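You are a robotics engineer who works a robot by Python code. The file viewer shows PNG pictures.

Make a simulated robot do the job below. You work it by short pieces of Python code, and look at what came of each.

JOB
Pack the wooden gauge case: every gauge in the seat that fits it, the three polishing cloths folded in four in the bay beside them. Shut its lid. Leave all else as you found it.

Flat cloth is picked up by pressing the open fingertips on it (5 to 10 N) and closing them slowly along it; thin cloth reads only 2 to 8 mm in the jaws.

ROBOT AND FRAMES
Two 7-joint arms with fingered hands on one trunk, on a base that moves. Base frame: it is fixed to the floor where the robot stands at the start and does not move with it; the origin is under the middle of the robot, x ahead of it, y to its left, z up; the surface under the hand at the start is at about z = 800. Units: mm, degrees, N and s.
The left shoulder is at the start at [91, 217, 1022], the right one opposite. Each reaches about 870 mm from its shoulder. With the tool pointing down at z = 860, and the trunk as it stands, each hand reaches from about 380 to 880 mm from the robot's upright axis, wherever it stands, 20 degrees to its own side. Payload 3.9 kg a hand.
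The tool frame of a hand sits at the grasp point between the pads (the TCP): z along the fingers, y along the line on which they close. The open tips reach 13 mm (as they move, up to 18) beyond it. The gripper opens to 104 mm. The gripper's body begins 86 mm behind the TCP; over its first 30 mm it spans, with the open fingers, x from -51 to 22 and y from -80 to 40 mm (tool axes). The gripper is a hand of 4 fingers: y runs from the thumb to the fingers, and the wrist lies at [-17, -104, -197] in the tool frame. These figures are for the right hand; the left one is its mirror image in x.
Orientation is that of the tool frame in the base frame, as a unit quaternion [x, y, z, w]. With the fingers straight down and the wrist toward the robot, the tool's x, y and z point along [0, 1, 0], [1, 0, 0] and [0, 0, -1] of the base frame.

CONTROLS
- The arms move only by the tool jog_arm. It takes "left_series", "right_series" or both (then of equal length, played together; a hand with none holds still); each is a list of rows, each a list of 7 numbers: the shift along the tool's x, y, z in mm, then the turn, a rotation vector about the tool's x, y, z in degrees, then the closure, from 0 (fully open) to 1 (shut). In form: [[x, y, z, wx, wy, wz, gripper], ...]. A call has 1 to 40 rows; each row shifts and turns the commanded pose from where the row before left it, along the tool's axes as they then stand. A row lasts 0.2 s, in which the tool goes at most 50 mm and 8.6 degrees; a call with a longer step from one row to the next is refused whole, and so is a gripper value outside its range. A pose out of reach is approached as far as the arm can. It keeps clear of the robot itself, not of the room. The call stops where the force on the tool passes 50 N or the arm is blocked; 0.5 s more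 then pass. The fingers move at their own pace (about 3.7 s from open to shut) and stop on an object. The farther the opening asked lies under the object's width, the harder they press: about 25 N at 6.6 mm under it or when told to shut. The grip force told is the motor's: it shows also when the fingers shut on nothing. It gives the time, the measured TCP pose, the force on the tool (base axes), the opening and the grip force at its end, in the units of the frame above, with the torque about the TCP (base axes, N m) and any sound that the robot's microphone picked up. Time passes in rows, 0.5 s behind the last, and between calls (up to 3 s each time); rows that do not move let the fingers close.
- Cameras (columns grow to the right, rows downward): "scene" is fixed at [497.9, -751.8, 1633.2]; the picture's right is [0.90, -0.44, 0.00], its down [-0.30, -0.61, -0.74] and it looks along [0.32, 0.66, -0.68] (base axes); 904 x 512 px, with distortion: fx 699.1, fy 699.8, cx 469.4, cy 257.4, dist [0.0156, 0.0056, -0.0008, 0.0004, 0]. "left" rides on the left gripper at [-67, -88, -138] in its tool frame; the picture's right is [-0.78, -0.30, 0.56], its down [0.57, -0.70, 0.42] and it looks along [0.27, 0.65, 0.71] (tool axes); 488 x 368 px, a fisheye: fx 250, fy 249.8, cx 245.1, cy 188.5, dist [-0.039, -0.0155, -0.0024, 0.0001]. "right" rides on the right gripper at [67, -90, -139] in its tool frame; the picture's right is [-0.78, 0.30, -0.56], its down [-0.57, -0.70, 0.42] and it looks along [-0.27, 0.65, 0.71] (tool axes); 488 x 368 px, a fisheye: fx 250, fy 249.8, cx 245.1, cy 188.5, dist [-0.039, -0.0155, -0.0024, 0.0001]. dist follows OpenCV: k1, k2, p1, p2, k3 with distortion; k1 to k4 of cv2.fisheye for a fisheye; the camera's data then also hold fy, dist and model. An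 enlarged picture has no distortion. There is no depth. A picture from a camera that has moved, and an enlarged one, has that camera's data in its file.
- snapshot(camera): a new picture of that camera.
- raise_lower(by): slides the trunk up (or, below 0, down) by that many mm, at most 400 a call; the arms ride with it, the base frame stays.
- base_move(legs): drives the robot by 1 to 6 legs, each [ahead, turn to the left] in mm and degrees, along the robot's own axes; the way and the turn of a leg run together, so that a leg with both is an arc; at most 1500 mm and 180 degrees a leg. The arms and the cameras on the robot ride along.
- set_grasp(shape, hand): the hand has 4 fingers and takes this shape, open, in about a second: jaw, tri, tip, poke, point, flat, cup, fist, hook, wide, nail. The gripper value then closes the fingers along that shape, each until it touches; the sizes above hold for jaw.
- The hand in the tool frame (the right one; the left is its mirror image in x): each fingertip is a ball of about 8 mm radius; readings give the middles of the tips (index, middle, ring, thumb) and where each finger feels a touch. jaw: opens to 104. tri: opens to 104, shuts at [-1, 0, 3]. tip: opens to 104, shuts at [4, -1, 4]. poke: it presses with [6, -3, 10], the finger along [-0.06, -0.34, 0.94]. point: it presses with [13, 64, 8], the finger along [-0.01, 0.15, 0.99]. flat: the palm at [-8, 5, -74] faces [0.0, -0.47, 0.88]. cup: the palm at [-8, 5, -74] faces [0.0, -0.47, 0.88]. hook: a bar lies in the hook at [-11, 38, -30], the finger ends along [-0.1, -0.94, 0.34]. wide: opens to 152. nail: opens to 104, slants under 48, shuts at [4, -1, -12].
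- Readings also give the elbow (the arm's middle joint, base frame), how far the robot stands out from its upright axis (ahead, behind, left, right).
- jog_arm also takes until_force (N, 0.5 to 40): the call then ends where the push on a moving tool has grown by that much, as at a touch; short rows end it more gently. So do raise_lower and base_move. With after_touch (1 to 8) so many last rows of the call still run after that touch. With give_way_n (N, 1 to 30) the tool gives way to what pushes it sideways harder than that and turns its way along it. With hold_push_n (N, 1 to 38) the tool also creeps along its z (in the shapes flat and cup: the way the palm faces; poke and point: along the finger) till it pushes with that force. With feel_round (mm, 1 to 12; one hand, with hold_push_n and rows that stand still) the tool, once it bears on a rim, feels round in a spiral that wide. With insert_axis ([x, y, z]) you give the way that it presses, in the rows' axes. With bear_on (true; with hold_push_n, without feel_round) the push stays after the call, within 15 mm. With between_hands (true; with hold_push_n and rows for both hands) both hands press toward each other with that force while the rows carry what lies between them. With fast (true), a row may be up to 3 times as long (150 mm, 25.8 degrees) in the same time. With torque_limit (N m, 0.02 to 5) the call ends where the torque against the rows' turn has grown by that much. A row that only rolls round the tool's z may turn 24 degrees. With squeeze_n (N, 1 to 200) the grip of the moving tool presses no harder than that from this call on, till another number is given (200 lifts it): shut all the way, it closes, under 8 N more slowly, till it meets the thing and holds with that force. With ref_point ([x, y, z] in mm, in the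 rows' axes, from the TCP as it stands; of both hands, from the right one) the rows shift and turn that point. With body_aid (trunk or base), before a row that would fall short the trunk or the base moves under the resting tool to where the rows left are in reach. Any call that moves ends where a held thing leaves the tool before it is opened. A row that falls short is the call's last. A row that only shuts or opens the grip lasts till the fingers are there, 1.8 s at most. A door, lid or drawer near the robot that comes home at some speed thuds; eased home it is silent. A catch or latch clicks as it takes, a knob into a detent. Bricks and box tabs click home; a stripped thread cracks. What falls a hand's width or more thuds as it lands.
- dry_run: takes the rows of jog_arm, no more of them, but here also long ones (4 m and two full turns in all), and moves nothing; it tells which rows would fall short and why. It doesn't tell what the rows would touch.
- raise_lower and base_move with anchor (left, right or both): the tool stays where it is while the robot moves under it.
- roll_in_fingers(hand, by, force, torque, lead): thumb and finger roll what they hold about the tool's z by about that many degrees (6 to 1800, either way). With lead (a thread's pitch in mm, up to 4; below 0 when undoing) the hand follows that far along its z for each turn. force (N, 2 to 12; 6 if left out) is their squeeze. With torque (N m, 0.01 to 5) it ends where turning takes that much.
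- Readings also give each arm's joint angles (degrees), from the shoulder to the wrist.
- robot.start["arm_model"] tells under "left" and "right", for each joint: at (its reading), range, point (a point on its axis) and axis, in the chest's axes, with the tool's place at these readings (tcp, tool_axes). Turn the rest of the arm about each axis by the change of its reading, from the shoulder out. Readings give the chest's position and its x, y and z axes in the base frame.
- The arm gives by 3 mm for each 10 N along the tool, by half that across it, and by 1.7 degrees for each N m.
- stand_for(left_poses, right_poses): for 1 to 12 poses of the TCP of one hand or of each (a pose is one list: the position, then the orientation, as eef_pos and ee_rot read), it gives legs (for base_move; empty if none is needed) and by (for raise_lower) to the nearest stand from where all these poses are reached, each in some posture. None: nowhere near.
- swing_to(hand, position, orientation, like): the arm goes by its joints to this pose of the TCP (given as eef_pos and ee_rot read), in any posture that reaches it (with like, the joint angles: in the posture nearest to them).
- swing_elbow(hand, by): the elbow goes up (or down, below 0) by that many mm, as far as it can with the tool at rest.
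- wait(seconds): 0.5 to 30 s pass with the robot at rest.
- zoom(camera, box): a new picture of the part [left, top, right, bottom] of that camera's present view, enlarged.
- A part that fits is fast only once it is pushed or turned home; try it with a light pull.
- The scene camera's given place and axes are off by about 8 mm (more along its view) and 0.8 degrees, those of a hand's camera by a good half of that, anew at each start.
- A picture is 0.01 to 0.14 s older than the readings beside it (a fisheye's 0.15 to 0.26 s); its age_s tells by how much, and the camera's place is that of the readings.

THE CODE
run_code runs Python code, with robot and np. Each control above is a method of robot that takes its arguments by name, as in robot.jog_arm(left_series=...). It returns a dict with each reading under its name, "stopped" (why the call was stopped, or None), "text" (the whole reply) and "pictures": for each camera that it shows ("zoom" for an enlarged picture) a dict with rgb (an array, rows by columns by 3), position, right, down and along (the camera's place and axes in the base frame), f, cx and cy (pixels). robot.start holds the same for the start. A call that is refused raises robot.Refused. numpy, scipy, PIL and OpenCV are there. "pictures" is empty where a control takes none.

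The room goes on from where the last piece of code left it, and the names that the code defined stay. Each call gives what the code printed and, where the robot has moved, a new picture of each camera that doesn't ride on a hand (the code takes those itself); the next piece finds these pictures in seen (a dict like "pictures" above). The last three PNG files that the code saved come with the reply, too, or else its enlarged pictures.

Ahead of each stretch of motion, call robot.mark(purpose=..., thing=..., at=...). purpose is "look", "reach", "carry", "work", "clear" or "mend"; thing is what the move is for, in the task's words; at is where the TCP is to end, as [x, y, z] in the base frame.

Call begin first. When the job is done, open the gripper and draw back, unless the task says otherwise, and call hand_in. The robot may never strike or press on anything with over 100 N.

Request:
begin()

```text
The code runs in /workdir/runs/start0.
clock: 0.0
left_eef_pos: [594.2, 124.1, 1079.4]
left_ee_rot: [0.708, 0.706, 0.0, 0.001]
left_ft_force: [0.0, 0.0, 0.0]
left_ft_torque: [0.0, 0.0, 0.0]
left_width: 103.6
left_gripper_force: 0.1
left_shape: jaw
left_fingertips: [[-12.0, 59.2, 2.3], [11.3, 59.7, 3.9], [35.3, 60.0, -0.3], [0.9, -59.9, 1.2]]
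left_joint angles: [89.1, 60.7, -47.2, 104.9, 75.1, -98.3, 59.6]
left_elbow: [315.9, 387.0, 1092.0]
right_eef_pos: [459.7, -361.7, 1149.1]
right_ee_rot: [0.707, 0.707, 0.0, -0.003]
right_ft_force: [0.0, 0.0, 0.0]
right_ft_torque: [0.0, 0.0, 0.0]
right_width: 103.6
right_gripper_force: 0.2
right_shape: jaw
right_fingertips: [[11.6, 58.9, 3.2], [-10.8, 60.3, 4.5], [-34.9, 58.9, 0.0], [0.4, -60.0, 1.4]]
right_joint angles: [54.8, 102.7, -4.3, 110.4, 103.3, -97.9, 34.3]
right_elbow: [124.0, -493.0, 1105.9]
trunk travel left (down, up): [-455.0, 485.0]
robot x, y, heading: [-5.2, -0.3, 0.1]
stands out: [670.0, 240.0, 460.0, 560.0]
chest position: [0.1, -0.1, 1002.6]
chest axes: [[1.0, 0.0, -0.0002], [0.0, 1.0, 0.0001], [0.0002, -0.0001, 1.0]]
at 0 s; pictures: scene
```

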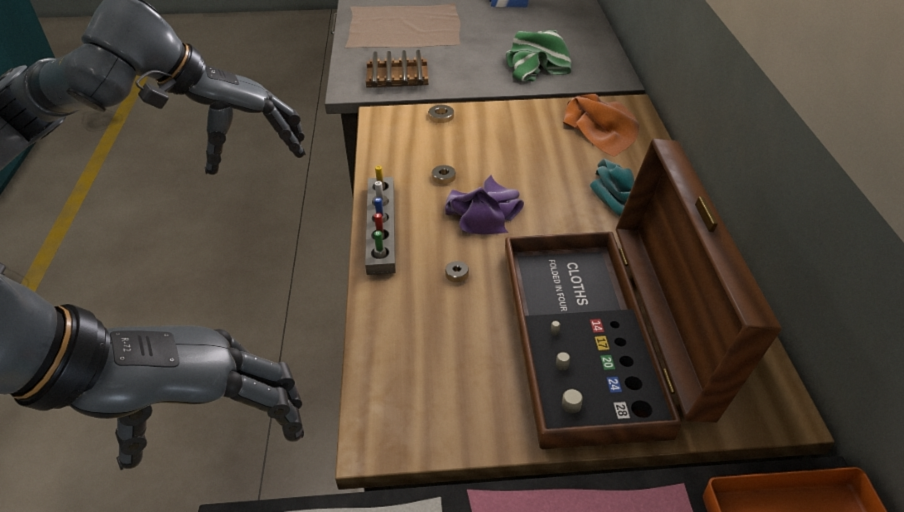

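```python
import json
print(robot.start.keys())
for k,v in robot.start.items():
    if k not in ('pictures','text'): print(k, v)
p=robot.start['pictures']
for c in p:
    print(c,{k:(v if k!='rgb' else v.shape) for k,v in p[c].items()})
from PIL import Image
def save(r,name,key=None):
    pp=r['pictures']
    k=key or list(pp.keys())[0]
    Image.fromarray(pp[k]['rgb']).save(name)
    return pp[k]
z1=save(robot.zoom(camera='scene',box=[480,200,800,460]),'z1.png')
z2=save(robot.zoom(camera='scene',box=[340,90,540,300]),'z2.png')
z3=save(robot.zoom(camera='scene',box=[520,80,720,240]),'z3.png')
print({k:(v if k!='rgb' else v.shape) for k,v in z1.items()})
```

```text
dict_keys(['stopped', 'text', 'clock', 'left_eef_pos', 'left_ee_rot', 'left_ft_force', 'left_ft_torque', 'left_width', 'left_gripper_force', 'left_shape', 'left_fingertips', 'left_joint angles', 'left_elbow', 'right_eef_pos', 'right_ee_rot', 'right_ft_force', 'right_ft_torque', 'right_width', 'right_gripper_force', 'right_shape', 'right_fingertips', 'right_joint angles', 'right_elbow', 'trunk travel left (down, up)', 'robot x, y, heading', 'stands out', 'chest position', 'chest axes', 'pictures', 'arm_model'])
stopped None
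clock 0.0
left_eef_pos [594.2, 124.1, 1079.4]
left_ee_rot [0.708, 0.706, 0.0, 0.001]
left_ft_force [0.0, 0.0, 0.0]
left_ft_torque [0.0, 0.0, 0.0]
left_width 103.6
left_gripper_force 0.1
left_shape jaw
left_fingertips [[-12.0, 59.2, 2.3], [11.3, 59.7, 3.9], [35.3, 60.0, -0.3], [0.9, -59.9, 1.2]]
left_joint angles [89.1, 60.7, -47.2, 104.9, 75.1, -98.3, 59.6]
left_elbow [315.9, 387.0, 1092.0]
right_eef_pos [459.7, -361.7, 1149.1]
right_ee_rot [0.707, 0.707, 0.0, -0.003]
right_ft_force [0.0, 0.0, 0.0]
right_ft_torque [0.0, 0.0, 0.0]
right_width 103.6
right_gripper_force 0.2
right_shape jaw
right_fingertips [[11.6, 58.9, 3.2], [-10.8, 60.3, 4.5], [-34.9, 58.9, 0.0], [0.4, -60.0, 1.4]]
right_joint angles [54.8, 102.7, -4.3, 110.4, 103.3, -97.9, 34.3]
right_elbow [124.0, -493.0, 1105.9]
trunk travel left (down, up) [-455.0, 485.0]
robot x, y, heading [-5.2, -0.3, 0.1]
stands out [670.0, 240.0, 460.0, 560.0]
chest position [0.1, -0.1, 1002.6]
chest axes [[1.0, 0.0, -0.0002], [0.0, 1.0, 0.0001], [0.0002, -0.0001, 1.0]]
arm_model {'left': {'at': [89.11, 60.71, -47.21, 104.88, 75.13, -98.26, 59.56], 'range': [[-66.0, 170.0], [-23.0, 147.0], [-147.0, 147.0], [2.0, 144.0], [-164.0, 164.0], [-115.0, 115.0], [-172.0, 172.0]], 'point': [[69.8, 153.6, 0.1], [90.4, 217.2, 19.4], [153.3, 274.5, 36.1], [315.4, 387.3, 89.6], [374.3, 307.9, 144.5], [489.0, 141.5, 273.4], [522.2, 141.3, 229.6]], 'axis': [[0.0001, -0.9554, -0.2954], [0.0154, -0.2954, 0.9552], [-0.725, -0.6612, -0.1928], [0.4564, -0.2517, -0.8534], [-0.3123, 0.8528, -0.4185], [-0.6882, -0.5068, -0.5192], [-0.6033, 0.0021, 0.7975]], 'slides': [False, False, False, False, False, False, False], 'tcp': [593.8, 124.2, 77.1], 'tool_axes': [[0.0011, 1.0, -0.0018], [1.0, -0.0011, 0.0018], [0.0018, -0.0018, -1.0]]}, 'right': {'at': [54.81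, 102.74, -4.29, 110.41, 103.27, -97.87, 34.27], 'range': [[-66.0, 170.0], [-23.0, 147.0], [-147.0, 147.0], [2.0, 144.0], [-164.0, 164.0], [-115.0, 115.0], [-172.0, 172.0]], 'point': [[69.8, -153.5, 0.1], [86.6, -220.4, 8.4], [92.1, -304.2, 30.3], [123.9, -492.7, 103.2], [194.8, -456.6, 183.5], [355.4, -378.7, 343.6], [388.4, -378.6, 299.6]], 'axis': [[-0.0001, -0.9553, 0.2956], [-0.5762, -0.2416, -0.7808], [0.0633, -0.9656, 0.252], [-0.7695, 0.1136, 0.6285], [0.5736, 0.5558, 0.6018], [0.4501, -0.8276, 0.3354], [0.5995, 0.0017, -0.8004]], 'slides': [False, False, False, False, False, False, False], 'tcp': [459.3, -361.5, 146.8], 'tool_axes': [[0.0008, 1.0, 0.0026], [1.0, -0.0007, -0.0029], [-0.0029, 0.0026, -1.0]]}}
scene {'position': array([ 497.9, -751.8, 1633.2]), 'right': array([ 0.8976, -0.4408,  0.    ]), 'down': array([-0.2984, -0.6076, -0.7361]), 'along': array([ 0.3245,  0.6607, -0.6769]), 'f': 699.1, 'cx': 469.4, 'cy': 257.4, 'fy': 699.8, 'dist': array([ 0.0156,  0.0056, -0.0008,  0.0004,  0.    ]), 'model': 'radial', 'age_s': 0.047, 'rgb': (512, 904, 3)}
right {'position': array([ 370.6, -294.7, 1289.6]), 'right': array([ 0.2975, -0.778 ,  0.5535]), 'down': array([-0.7043, -0.5701, -0.423 ]), 'along': array([ 0.6446, -0.264 , -0.7175]), 'f': 250.0, 'cx': 245.1, 'cy': 188.5, 'fy': 249.8, 'dist': array([-0.039 , -0.0155, -0.0024,  0.0001]), 'model': 'fisheye', 'age_s': 0.233, 'rgb': (368, 488, 3)}
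left {'position': array([ 504.8,   58. , 1218.1]), 'right': array([-0.2977, -0.776 , -0.5561]), 'down': array([-0.6999,  0.5735, -0.4255]), 'along': array([ 0.6492,  0.2625, -0.714 ]), 'f': 250.0, 'cx': 245.1, 'cy': 188.5, 'fy': 249.8, 'dist': array([-0.039 , -0.0155, -0.0024,  0.0001]), 'model': 'fisheye', 'age_s': 0.195, 'rgb': (368, 488, 3)}
{'position': array([ 497.9, -751.8, 1633.2]), 'right': array([ 0.8976, -0.4408,  0.    ]), 'down': array([-0.2984, -0.6076, -0.7361]), 'along': array([ 0.3245,  0.6607, -0.6769]), 'f': 1381.3, 'cx': 116.2, 'cy': 113.1, 'age_s': 0.047, 'rgb': (513, 904, 3)}
at 0 s; pictures: z1.png, z2.png, z3.png
```

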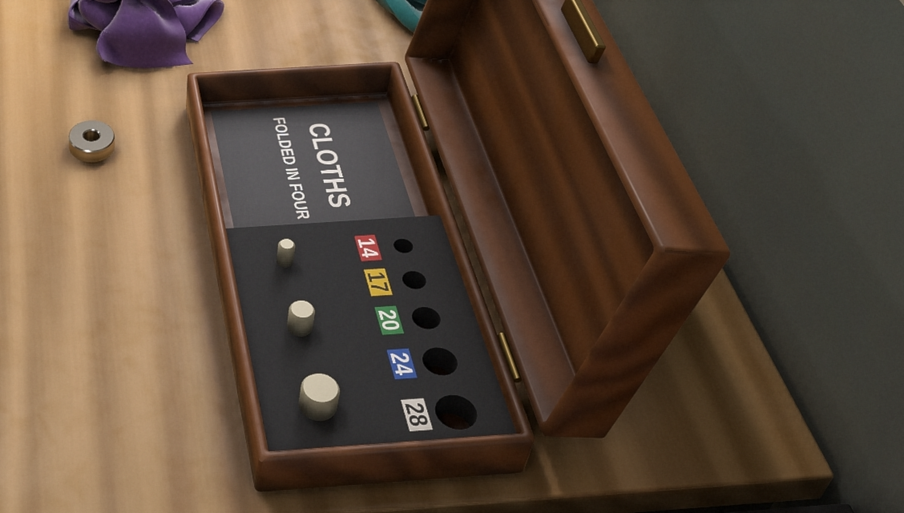

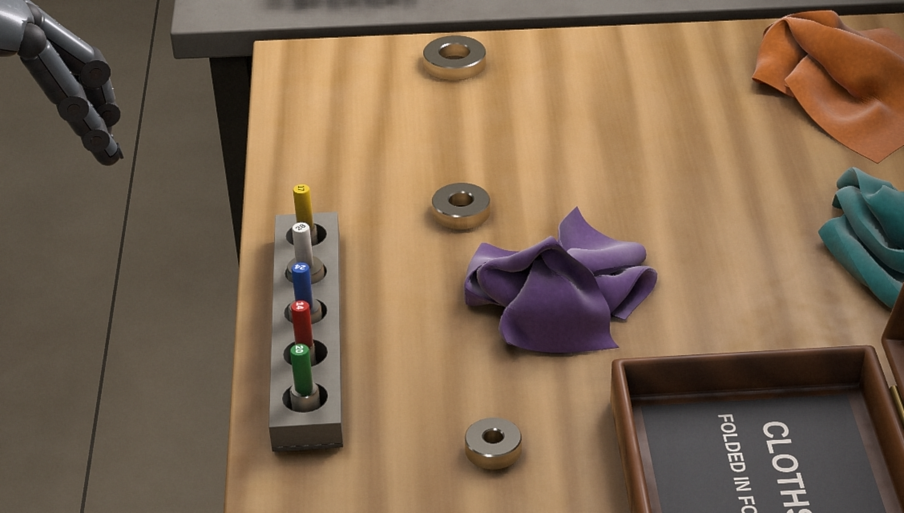

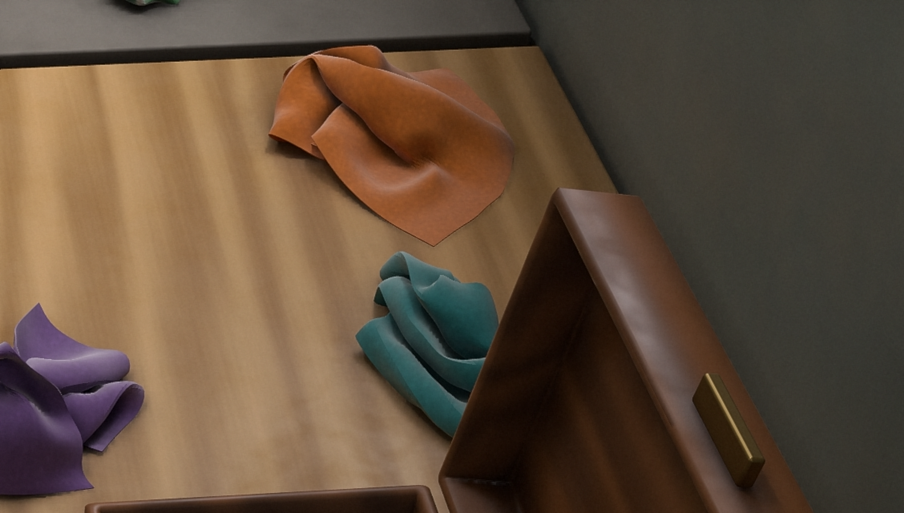

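```python
import cv2
def up(rgb,s=2): return Image.fromarray(rgb).resize((rgb.shape[1]*s,rgb.shape[0]*s),Image.LANCZOS)
L0=robot.snapshot(camera='left')['pictures']['left']; R0=robot.snapshot(camera='right')['pictures']['right']
up(L0['rgb']).save('l.png'); up(R0['rgb']).save('r.png')
z4=save(robot.zoom(camera='scene',box=[345,160,425,285]),'z4.png')
```

```text
at 0 s; pictures: l.png, r.png, z4.png
```

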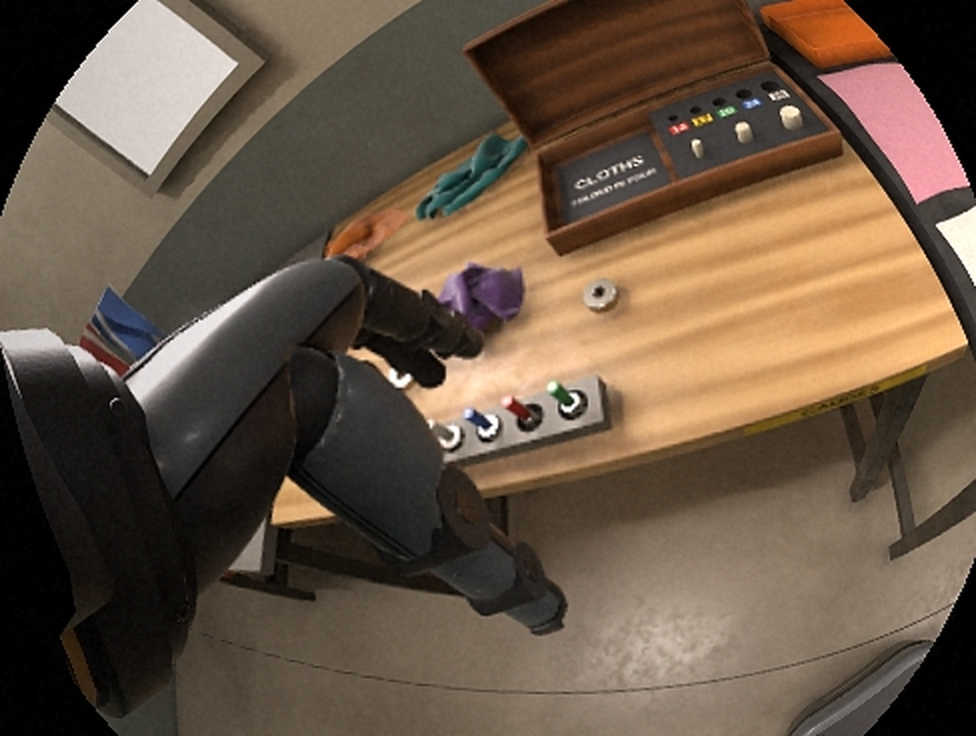

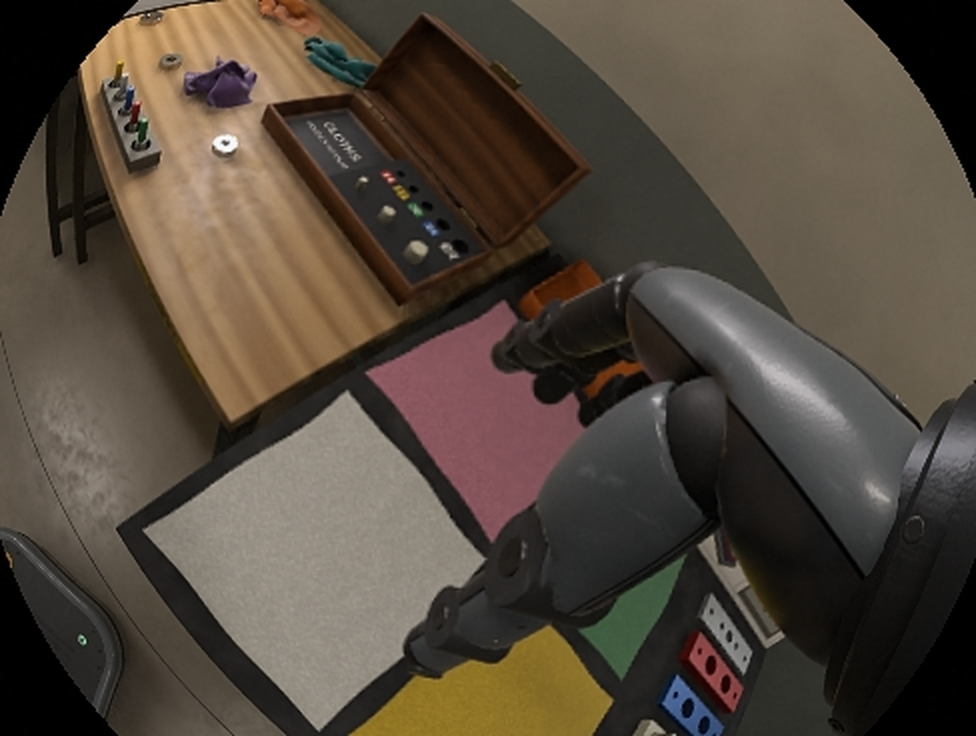

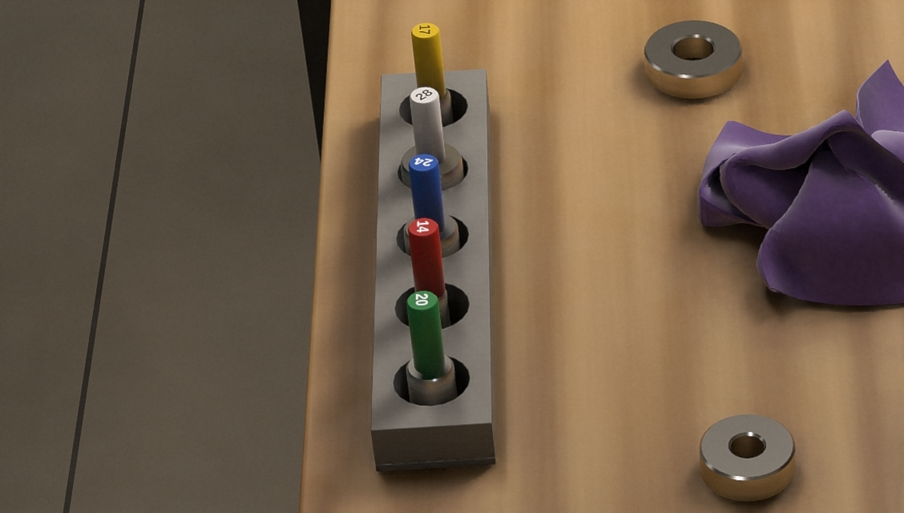

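```python
from scipy.spatial.transform import Rotation as Rot
from scipy.optimize import least_squares
np.set_printoptions(precision=1,suppress=True,linewidth=150)
def camR(c): return np.array([c['right'],c['down'],c['along']]).T
def ray(c,u,v):
    fy=c.get('fy',c['f'])
    K=np.array([[c['f'],0,c['cx']],[0,fy,c['cy']],[0,0,1.]])
    m=c.get('model')
    pt=np.array([[[u,v]]],float)
    if m=='fisheye':
        x=(u-c['cx'])/c['f'];y=(v-c['cy'])/fy
        td=np.hypot(x,y);k=c['dist'];t=td
        for _ in range(20):
            t=td/(1+k[0]*t**2+k[1]*t**4+k[2]*t**6+k[3]*t**8)
        d=np.array([np.sin(t)*x/max(td,1e-9),np.sin(t)*y/max(td,1e-9),np.cos(t)])
    elif m=='radial':
        xy=cv2.undistortPoints(pt,K,np.array(c['dist']))[0,0]; d=np.array([xy[0],xy[1],1])
    else:
        d=np.array([(u-c['cx'])/c['f'],(v-c['cy'])/fy,1])
    d=camR(c)@d
    return np.array(c['position'],float),d/np.linalg.norm(d)
def proj(c,P):
    P=np.atleast_2d(np.array(P,float))
    q=(P-c['position'])@camR(c)
    fy=c.get('fy',c['f']);m=c.get('model')
    if m=='fisheye':
        r=np.hypot(q[:,0],q[:,1]);t=np.arctan2(r,q[:,2]);k=c['dist']
        td=t*(1+k[0]*t**2+k[1]*t**4+k[2]*t**6+k[3]*t**8)
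        x=td*q[:,0]/np.maximum(r,1e-9);y=td*q[:,1]/np.maximum(r,1e-9)
    else:
        x=q[:,0]/q[:,2];y=q[:,1]/q[:,2]
        if m=='radial':
            k1,k2,p1,p2,k3=c['dist'];r2=x*x+y*y;s=1+k1*r2+k2*r2**2+k3*r2**3
            x,y=x*s+2*p1*x*y+p2*(r2+2*x*x),y*s+p1*(r2+2*y*y)+2*p2*x*y
    return np.squeeze(np.c_[c['f']*x+c['cx'],fy*y+c['cy']])
def onz(c,u,v,z):
    o,d=ray(c,u,v); return o+d*(z-o[2])/d[2]
def tri(*obs):
    A=np.zeros((3,3));b=np.zeros(3);rs=[]
    for c,u,v in obs:
        o,d=ray(c,u,v);M=np.eye(3)-np.outer(d,d);A+=M;b+=M@o;rs.append((o,M))
    P=np.linalg.solve(A,b)
    return P,np.array([np.linalg.norm(M@(P-o)) for o,M in rs])
S0=robot.start['pictures']['scene']
def zoom(cam,box,name):
    r=robot.zoom(camera=cam,box=[int(b) for b in box]); c=r['pictures']['zoom']
    Image.fromarray(c['rgb']).save(name); return c
zl1=zoom('left',[250,20,430,140],'zl1.png')
zl2=zoom('left',[190,120,330,240],'zl2.png')
zr1=zoom('right',[120,0,300,160],'zr1.png')
for c in (zl1,zl2,zr1): print({k:(v if k!='rgb' else v.shape) for k,v in c.items()})
for n,(u,v) in dict(tFL=(358,107),tFR=(336,481),tBR=(833,442),tBL=(648,95)).items(): print(n,onz(S0,u,v,800))
```

```text
{'position': array([ 504.8,   58. , 1218.1]), 'right': array([-0.3, -0.8, -0.6]), 'down': array([-0.7,  0.6, -0.4]), 'along': array([ 0.6,  0.3, -0.7]), 'f': 362.0, 'cx': -7.4, 'cy': 505.3, 'age_s': 0.195, 'rgb': (488, 488, 3)}
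{'position': array([ 504.8,   58. , 1218.1]), 'right': array([-0.3, -0.8, -0.6]), 'down': array([-0.7,  0.6, -0.4]), 'along': array([ 0.6,  0.3, -0.7]), 'f': 816.8, 'cx': 188.5, 'cy': 274.9, 'age_s': 0.195, 'rgb': (488, 488, 3)}
{'position': array([ 370.6, -294.7, 1289.6]), 'right': array([ 0.3, -0.8,  0.6]), 'down': array([-0.7, -0.6, -0.4]), 'along': array([ 0.6, -0.3, -0.7]), 'f': 454.9, 'cx': 353.6, 'cy': 536.9, 'age_s': 0.233, 'rgb': (488, 488, 3)}
tFL [892.3 630.9 800. ]
tFR [ 551.1 -248.5  800. ]
tBR [1177.9 -490.1  800. ]
tBL [1521.4  381.4  800. ]
at 0 s; pictures: zl1.png, zl2.png, zr1.png
```

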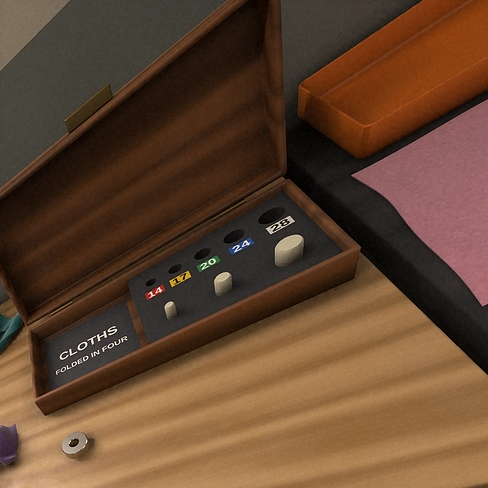

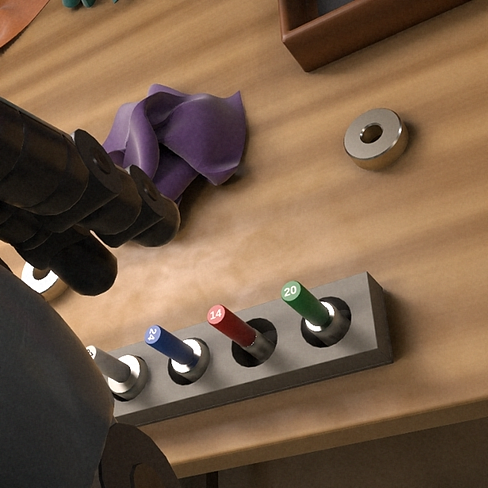

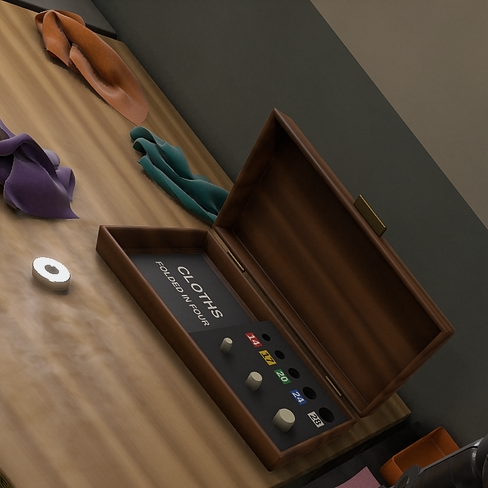

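```python
def zoom_at(cam,c0,P,half,name,aspect=None):
    u,v=proj(c0,P)
    h,w=c0['rgb'].shape[:2]
    ax=half*(w/h if cam=='scene' else 1)
    box=[max(0,u-ax),max(0,v-half),min(w,u+ax),min(h,v+half)]
    return zoom(cam,box,name)
zs_c=zoom('scene',[510,305,690,445],'a.png')
zl_c=zoom('left',[325,25,425,100],'b.png')
zr_c=zoom('right',[160,70,260,160],'c.png')
for c in (zs_c,zl_c,zr_c): print({k:(v if k!='rgb' else v.shape) for k,v in c.items()})
```

```text
{'position': array([ 497.9, -751.8, 1633.2]), 'right': array([ 0.9, -0.4,  0. ]), 'down': array([-0.3, -0.6, -0.7]), 'along': array([ 0.3,  0.7, -0.7]), 'f': 2565.7, 'cx': -26.4, 'cy': -174.6, 'age_s': 0.047, 'rgb': (513, 904, 3)}
{'position': array([ 504.8,   58. , 1218.1]), 'right': array([-0.3, -0.8, -0.6]), 'down': array([-0.7,  0.6, -0.4]), 'along': array([ 0.6,  0.3, -0.7]), 'f': 539.7, 'cx': -189.3, 'cy': 656.5, 'age_s': 0.195, 'rgb': (488, 488, 3)}
{'position': array([ 370.6, -294.7, 1289.6]), 'right': array([ 0.3, -0.8,  0.6]), 'down': array([-0.7, -0.6, -0.4]), 'along': array([ 0.6, -0.3, -0.7]), 'f': 1065.0, 'cx': 418.3, 'cy': 596.7, 'age_s': 0.233, 'rgb': (488, 488, 3)}
at 0 s; pictures: a.png, b.png, c.png
```

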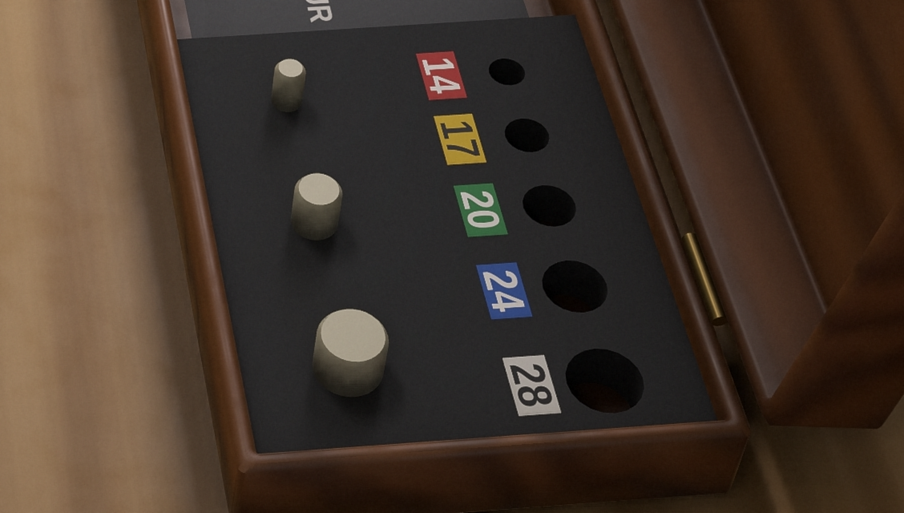

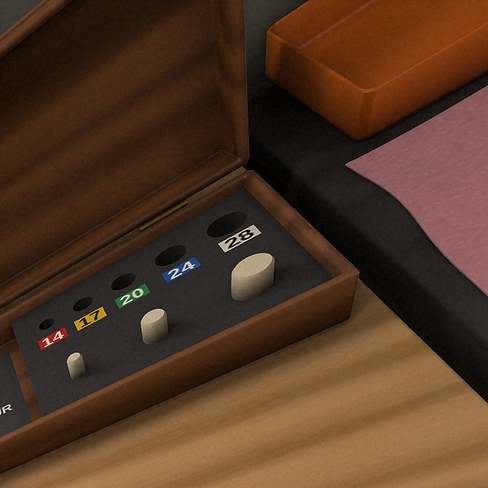

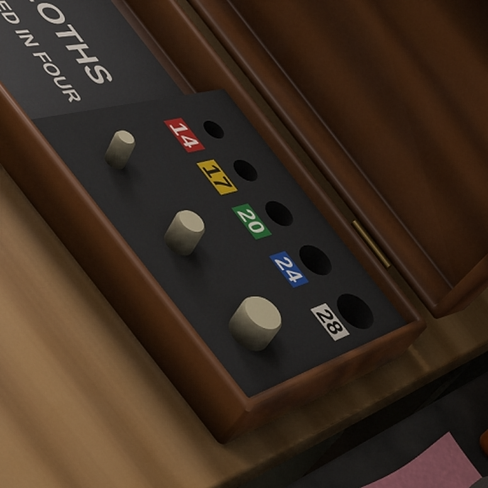

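```python
feat={
'h14':((506.5,71.5),(46,324),(213.5,129.5)),
'h17':((527,135),(82.5,303.5),(245,170.5)),
'h20':((549,205.5),(123,281),(278.5,213)),
'h24':((575,286),(171,255),(315.5,260.5)),
'h28':((605,380.5),(226.5,224.5),(355.5,311)),
'pS':((290,68),(74.5,356.5),(124.5,137)),
'pM':((318.5,188.5),(153.5,315.5),(189,221.5)),
'pL':((352.5,335),(254,263.5),(261.5,313)),
}
for n,(a,b,c) in feat.items():
    P,e=tri((zs_c,*a),(zl_c,*b),(zr_c,*c))
    print(n,P,e,'| SL',*tri((zs_c,*a),(zl_c,*b)),'| SR',*tri((zs_c,*a),(zr_c,*c)),'| LR',*tri((zl_c,*b),(zr_c,*c)))
plugs={'20':((423,300),(291,291)),'14':((422.5,227.5),(216,314)),'24':((423,162.5),(152,334))}
for n,(a,b) in plugs.items(): print(n,*tri((z4,*a),(zl2,*b)))
print('ringS',*tri((z4,747,445),(zl2,372,133),(zr1,52,268)))
```

```text
h14 [1034.3 -190.   818.7] [ 9.2 11.8  4.5] | SL [1033.8 -187.6  820. ] [10.3 10.3] | SR [1021.1 -197.2  824.6] [1.8 1.8] | LR [1055.  -191.7  809.2] [5.7 5.7]
h17 [1021.5 -223.4  818.6] [ 9.2 12.   4.5] | SL [1021.1 -220.9  820. ] [10.4 10.4] | SR [1008.8 -229.7  824. ] [1.7 1.7] | LR [1041.3 -225.9  809.4] [6. 6.]
h20 [1008.1 -258.3  818.5] [ 9.5 12.2  4.5] | SL [1007.9 -255.7  819.7] [10.6 10.6] | SR [ 995.3 -264.2  824.1] [1.9 1.9] | LR [1027.9 -261.8  809.1] [5.9 5.9]
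h24 [ 993.4 -296.7  818.1] [ 9.2 12.   4.9] | SL [ 993.3 -293.8  819.2] [10.3 10.3] | SR [ 980.4 -302.1  824.4] [1.5 1.5] | LR [1013.7 -301.7  807.9] [5.8 5.8]
h28 [ 977.8 -338.3  817.6] [ 9.5 12.2  5. ] | SL [ 977.9 -335.2  818.4] [10.6 10.6] | SR [ 964.5 -343.3  824.5] [1.7 1.7] | LR [ 998.6 -344.8  806.8] [5.7 5.7]
pS [ 940.5 -162.7  839.3] [ 8.9 11.   3.2] | SL [ 940.2 -161.2  840.7] [9.8 9.8] | SR [ 930.  -168.9  843.6] [2.1 2.1] | LR [ 955.  -163.1  833. ] [5.6 5.6]
pM [ 917.6 -223.1  838.6] [ 8.8 11.7  3.7] | SL [ 917.5 -221.3  840.3] [10.1 10.1] | SR [ 907.2 -228.1  842.5] [1.8 1.8] | LR [ 931.9 -224.9  831.9] [6.2 6.2]
pL [ 891.9 -289.9  838.7] [ 9.1 11.9  3.9] | SL [ 892.  -287.8  840.1] [10.4 10.4] | SR [ 881.2 -294.2  843.2] [1.8 1.8] | LR [ 906.6 -293.5  831.2] [6.2 6.2]
20 [763.7 133.3 861.3] [8.8 8.8]
14 [779.7 177.1 862.9] [9. 9.]
24 [794.9 218.3 864.2] [8.9 8.9]
ringS [872.2  48.3 805.4] [9.2 9.8 1.1]
at 0 s; pictures: none, as the robot has not moved
```

```python
from PIL import ImageDraw
st=robot.start
def pose(r,h): return np.array(r[h+'_eef_pos'],float),Rot.from_quat(r[h+'_ee_rot']).as_matrix()
def tips(r,h):
    p,R=pose(r,h); return p+np.array(r[h+'_fingertips'])@R.T
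def draw(c,pts,name,rad=None,s=1,col=(255,0,0)):
    im=up(c['rgb'],s) if s>1 else Image.fromarray(c['rgb']).copy(); d=ImageDraw.Draw(im)
    for P in np.atleast_2d(pts):
        u,v=(proj(c,P)+.5)*s-.5
        rr=3 if rad is None else rad*c['f']*s/np.linalg.norm(P-c['position'])
        d.ellipse([u-rr,v-rr,u+rr,v+rr],outline=col); d.point([u,v],fill=col)
    im.save(name); return im
zs_l=zoom('scene',[180,90,330,180],'a.png'); draw(zs_l,tips(st,'left'),'a.png',8)
zs_r=zoom('scene',[100,350,330,480],'b.png'); draw(zs_r,tips(st,'right'),'b.png',8)
zr_t=zoom('right',[180,150,340,350],'c.png'); draw(zr_t,tips(st,'right'),'c.png',8,2)
```

```text
at 0 s; pictures: a.png, b.png, c.png
```

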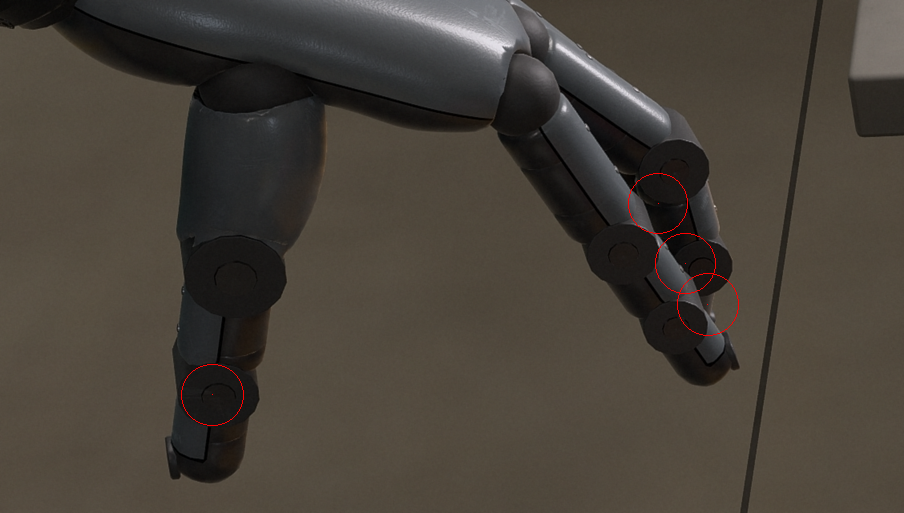

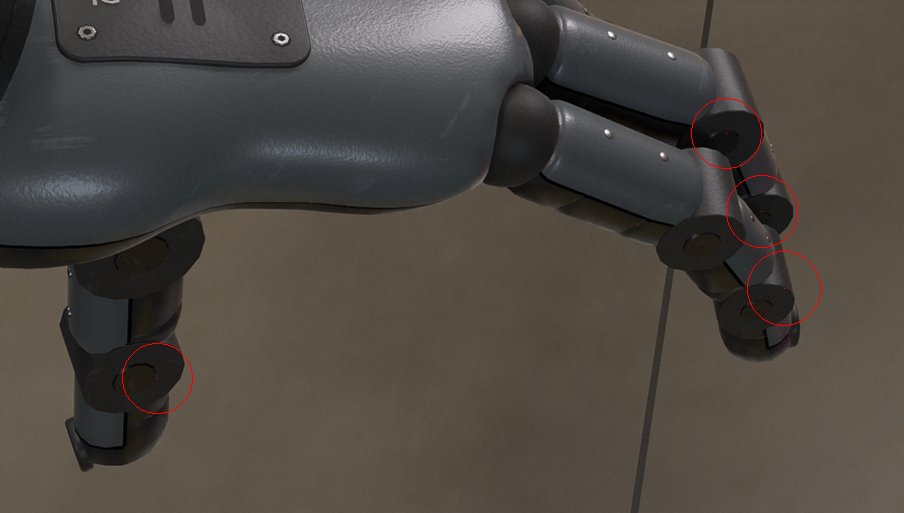

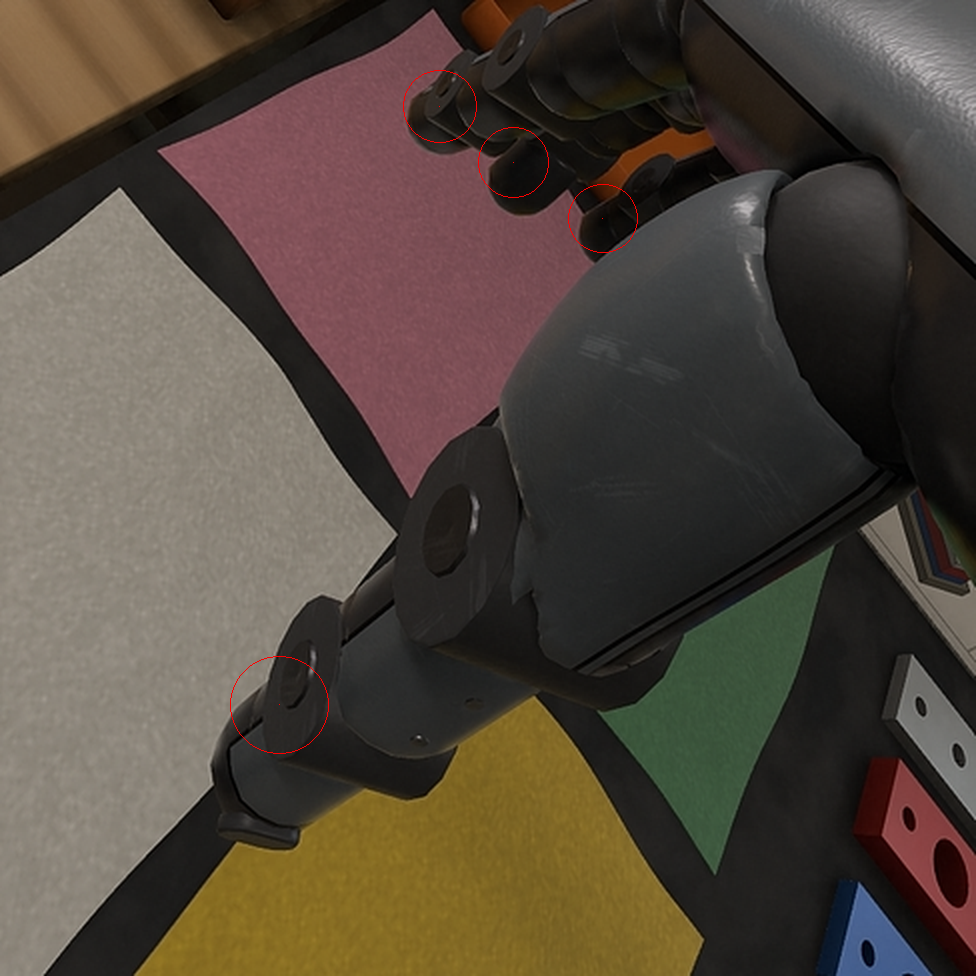

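```python
def crop(c,box,s,name,step=20):
    l,t,r,b=box
    im=Image.fromarray(c['rgb']).crop(box).resize((int((r-l)*s),int((b-t)*s)),Image.BICUBIC)
    d=ImageDraw.Draw(im)
    for x in range((l//step+1)*step,r,step):
        X=(x-l+.5)*s; d.line([X,0,X,6],fill=(255,255,0)); d.text((X+2,6),str(x),fill=(255,255,0))
    for y in range((t//step+1)*step,b,step):
        Y=(y-t+.5)*s; d.line([0,Y,6,Y],fill=(255,255,0)); d.text((8,Y-5),str(y),fill=(255,255,0))
    for x in range((l//step+1)*step,r,step):
        for y in range((t//step+1)*step,b,step):
            X=(x-l+.5)*s;Y=(y-t+.5)*s; d.ellipse([X-1,Y-1,X+1,Y+1],fill=(0,255,255))
    if name: im.save(name)
    return im
def gam(c,g=0.55):
    c=dict(c); c['rgb']=(255*(c['rgb']/255.)**g).astype(np.uint8); return c
def mosaic(ims,name,cols=None):
    cols=cols or len(ims); w=max(i.width for i in ims);h=max(i.height for i in ims)
    M=Image.new('RGB',(w*cols,h*((len(ims)+cols-1)//cols)))
    for k,i in enumerate(ims): M.paste(i,((k%cols)*w,(k//cols)*h))
    M.save(name)
mosaic([crop(gam(zs_l),(150,380,280,510),3.5,None),crop(gam(zs_l),(630,270,760,400),3.5,None),crop(gam(zs_r),(55,360,185,490),3.5,None),crop(gam(zs_r),(690,250,820,380),3.5,None)],'a.png',2)
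zl_t=zoom('left',[150,130,310,340],'c.png'); draw(gam(zl_t),tips(st,'left'),'c.png',8,2)
draw(gam(zr_t),tips(st,'right'),'b.png',8,2)
```

```text
at 0 s; pictures: a.png, c.png, b.png
```

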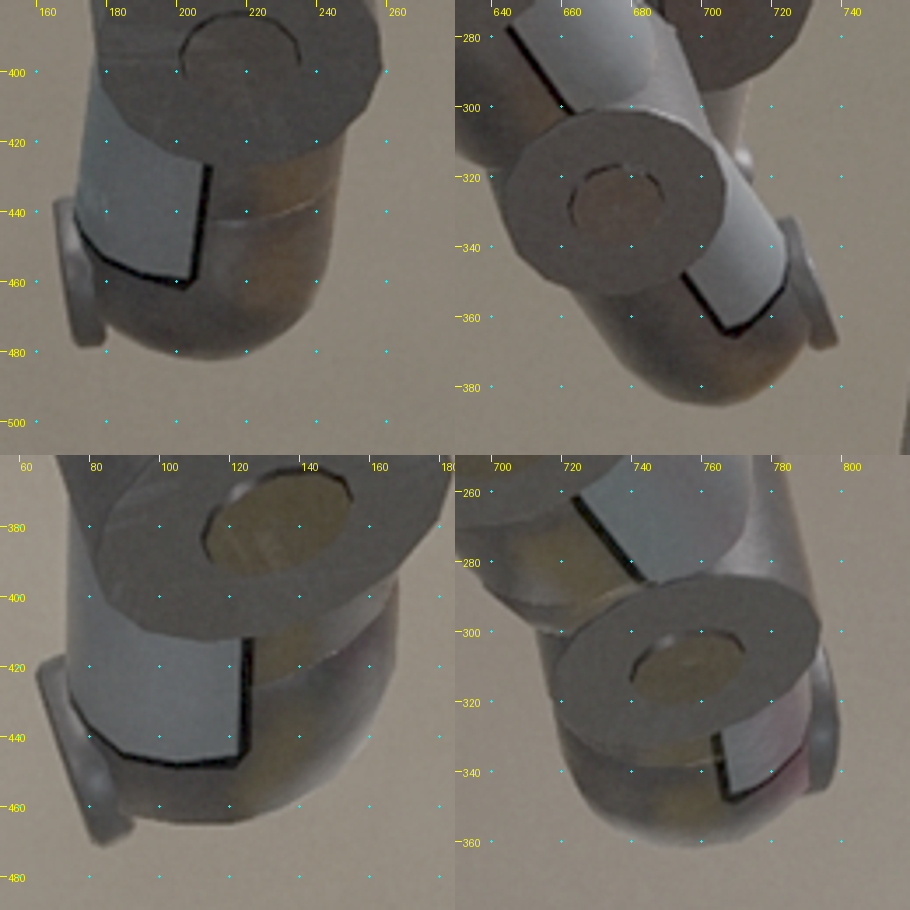

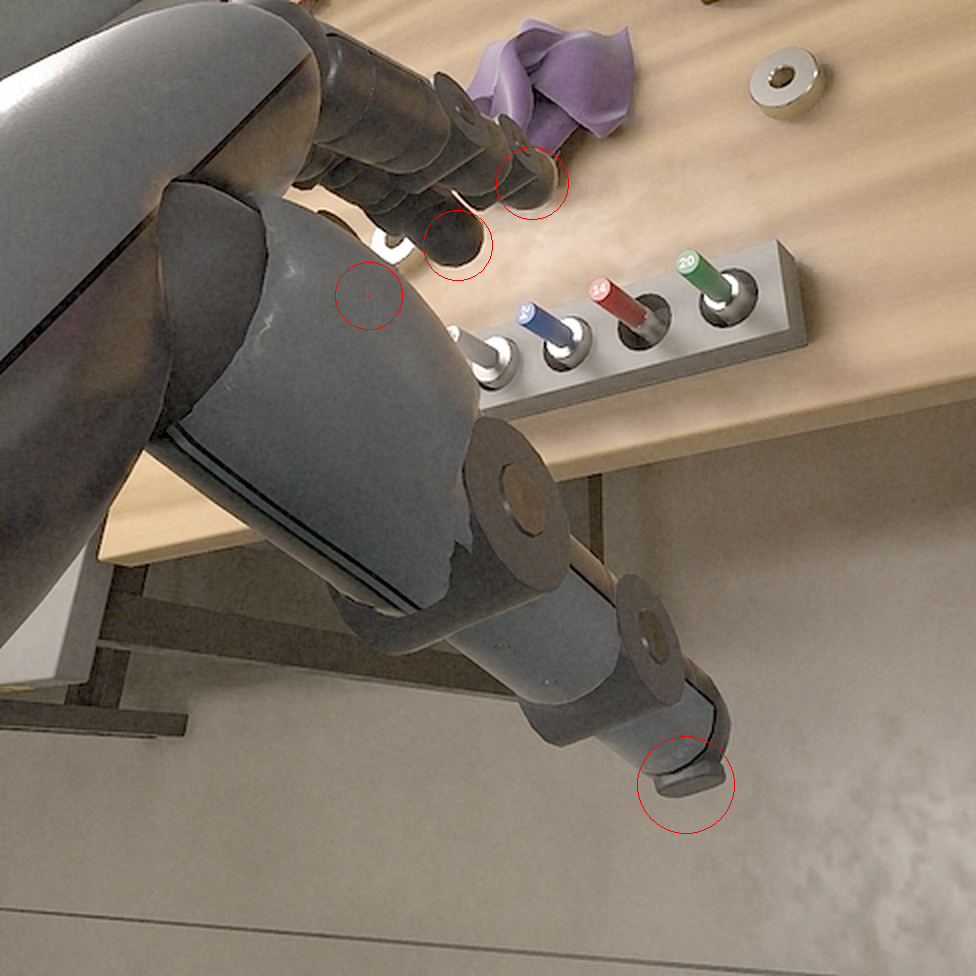

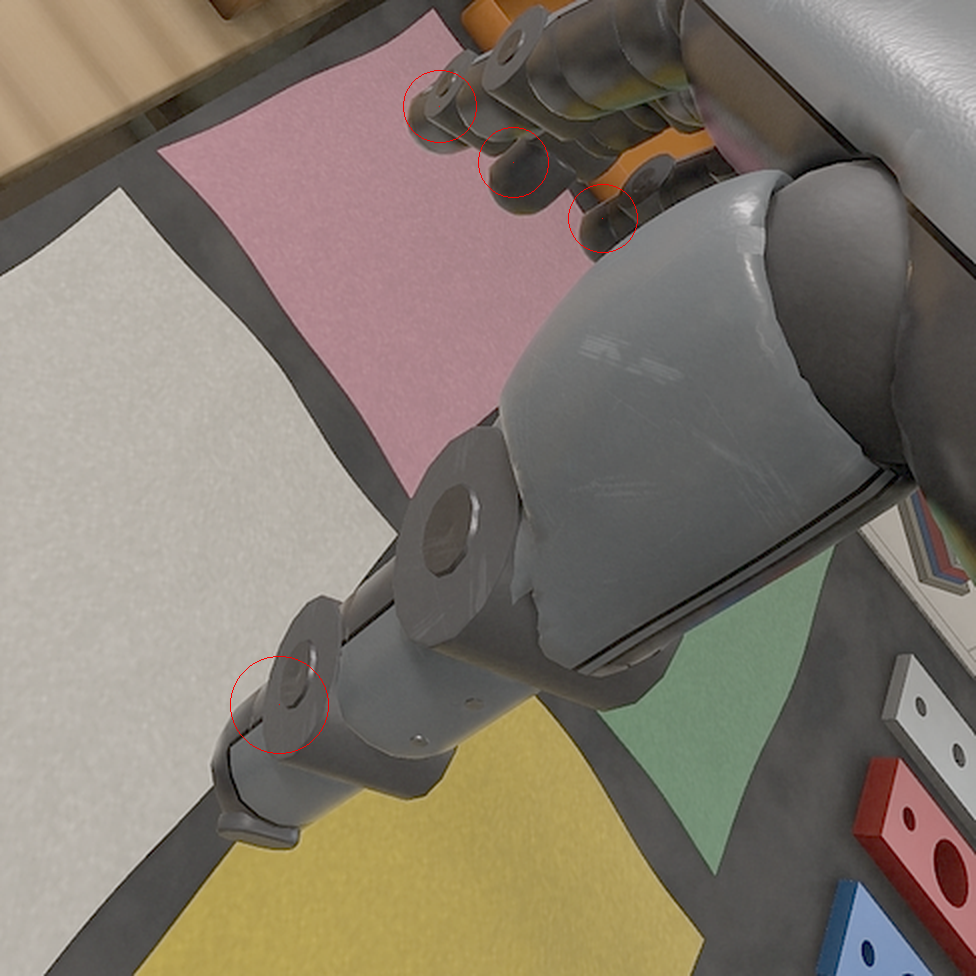

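```python
CAL={'scene':np.zeros(6),'left':np.zeros(6),'right':np.zeros(6)}
VIEWS={}   # view id -> correction
OBS=[]     # (camname, viewid, cam dict, u, v, landmark or fixed point, sigma_mm, kind)
def slim(c): return {k:v for k,v in c.items() if k!='rgb'}
def corr(c,name,x=None,dv=None):
    x=CAL[name] if x is None else x
    R=camR(c); U,_,Vt=np.linalg.svd(R); R=U@Vt
    p=np.array(c['position'])+R@x[:3]
    R2=R@Rot.from_rotvec(np.radians(x[3:])).as_matrix()
    if dv is not None:
        p=p+dv[:3]; R2=Rot.from_rotvec(np.radians(dv[3:])).as_matrix()@R2
    c=dict(c); c['position']=p;c['right'],c['down'],c['along']=R2.T
    return c
def add(name,view,c,u,v,lm,sig=0.5,kind='lm'):
    o,d=ray(c,u,v); R=camR(c); dc=np.linalg.solve(R,d); dc/=np.linalg.norm(dc)
    U,_,Vt=np.linalg.svd(R)
    OBS.append(dict(name=name,view=view,p=np.array(c['position'],float),R=U@Vt,dc=dc,lm=lm,sig=sig,kind=kind))
LM={};SAMEZ=[];FIXZ={}
def bundle(verbose=True,sv=2.5,sr=0.25):
    lms=sorted({o['lm'] for o in OBS if o['kind']=='lm'})
    views=sorted({o['view'] for o in OBS if o['view']})
    for l in lms:
        if l not in LM:
            A=np.zeros((3,3));b=np.zeros(3)
            for o in OBS:
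                if o['kind']=='lm' and o['lm']==l:
                    d=o['R']@o['dc'];M=np.eye(3)-np.outer(d,d);A+=M;b+=M@o['p']
            A[2,2]+=1e-3;b[2]+=.82
            LM[l]=np.linalg.solve(A,b)
    names=['scene','left','right']
    x0=np.concatenate([CAL[n] for n in names]+[VIEWS.get(v,np.zeros(6)) for v in views]+[LM[l] for l in lms])
    def un(x):
        C={n:x[6*i:6*i+6] for i,n in enumerate(names)}
        V={v:x[18+6*i:24+6*i] for i,v in enumerate(views)}
        k=18+6*len(views)
        return C,V,{l:x[k+3*i:k+3*i+3] for i,l in enumerate(lms)}
    def res(x,rep=False):
        C,V,L=un(x);r=[]
        RC={n:Rot.from_rotvec(np.radians(C[n][3:])).as_matrix() for n in names}
        RV={v:Rot.from_rotvec(np.radians(V[v][3:])).as_matrix() for v in views}
        for o in OBS:
            p=o['p']+o['R']@C[o['name']][:3];R=o['R']@RC[o['name']]
            if o['kind']=='lm':
                P=L[o['lm']]
                if o['view']: p=p+V[o['view']][:3];R=RV[o['view']]@R
            elif o['kind']=='own': P=o['lm']
            else: P=o['lm']+V[o['view']][:3]
            d=R@o['dc'];e=(P-p)-d*((P-p)@d)
            r.append(e/o['sig'])
            if rep and np.linalg.norm(e)>rep: print('  ',o['name'],o['view'],o['lm'],e)
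        r.append(C['scene']/np.array([8,8,14,.8,.8,.8]))
        for n in names[1:]: r.append(C[n]/np.array([5,5,7,.5,.5,.5]))
        for v in views: r.append(V[v]/np.array([sv]*3+[sr]*3))
        for g in SAMEZ:
            z=np.array([L[l][2] for l in g if l in L]); r.append((z-z.mean())/0.3)
        for l,(z,s) in FIXZ.items(): r.append([(L[l][2]-z)/s])
        return np.concatenate(r)
    s=least_squares(res,x0,loss='soft_l1',f_scale=2.0)
    C,V,L=un(s.x);CAL.update(C);VIEWS.update(V);LM.update(L)
    if verbose:
        res(s.x,1.2)
        for n in names: print(n,np.round(CAL[n],2).tolist())
        for v in views: print(v,np.round(VIEWS[v],2).tolist())
        for l in lms: print(l,LM[l])
        print('cost',s.cost)
tl=tips(st,'left');tr=tips(st,'right')
add('scene','L0',zs_l,209,448.5,tl[3],0.8,'tip');add('scene','L0',zs_l,702,356,tl[0],0.8,'tip')
add('scene','R0',zs_r,120,423,tr[3],1.5,'tip');add('scene','R0',zs_r,757,326,tr[2],1.2,'tip')
h=lambda u,v:((u+.5)/2-.5,(v+.5)/2-.5)
for i,uv in ((3,(677,718)),(0,(527,179)),(1,(451,235))): add('left',None,zl_t,*h(*uv),tl[i],1.2 if i==3 else .6,'own')
for i,uv in ((3,(266,770)),(0,(440,123)),(1,(521,183)),(2,(611,233))): add('right',None,zr_t,*h(*uv),tr[i],1.2 if i==3 else .6,'own')
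for n,(a,b,c) in feat.items():
    add('scene',None,zs_c,*a,n);add('left','L0',zl_c,*b,n,.7);add('right','R0',zr_c,*c,n,.7)
for n,(a,b) in plugs.items(): add('scene',None,z4,*a,'g'+n);add('left','L0',zl2,*b,'g'+n,.7)
add('scene',None,z4,747,445,'rS');add('left','L0',zl2,372,133,'rS',.7);add('right','R0',zr1,52,268,'rS',1.5)
add('scene',None,z4,425.5,31,'g17');add('scene',None,z4,425,95.5,'g28')
SAMEZ=[['h14','h17','h20','h24','h28'],['pS','pM','pL'],['g20','g14','g24','g28','g17']]
bundle()
```

```text
left None [ 534.3  125.2 1078.1] [-1.   1.3  0.3]
   right R0 rS [-1.   0.3 -0.8]
scene [3.95, -3.94, 3.24, 0.36, -0.12, 0.17]
left [0.3, 2.66, -10.88, 0.06, 0.45, 0.44]
right [0.86, -2.46, 8.04, 0.35, -0.26, 0.05]
L0 [1.08, -0.34, -2.58, 0.04, 0.03, -0.05]
R0 [-1.62, 0.21, 2.3, -0.0, -0.08, 0.11]
g14 [777.8 176.  869.4]
g17 [830.2 311.2 869.4]
g20 [760.9 131.4 869.4]
g24 [794.  218.1 869.5]
g28 [812.2 264.2 869.4]
h14 [1025.7 -190.6  828.7]
h17 [1012.8 -223.5  828.7]
h20 [ 999.2 -257.9  828.7]
h24 [ 984.4 -295.6  828.7]
h28 [ 968.4 -336.6  828.6]
pL [ 884.4 -288.8  849. ]
pM [ 910.2 -223.1  848.9]
pS [ 933.6 -163.5  849. ]
rS [867.5  46.1 814.5]
cost 14.013728079210734
at 0 s; pictures: none, as the robot has not moved
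```

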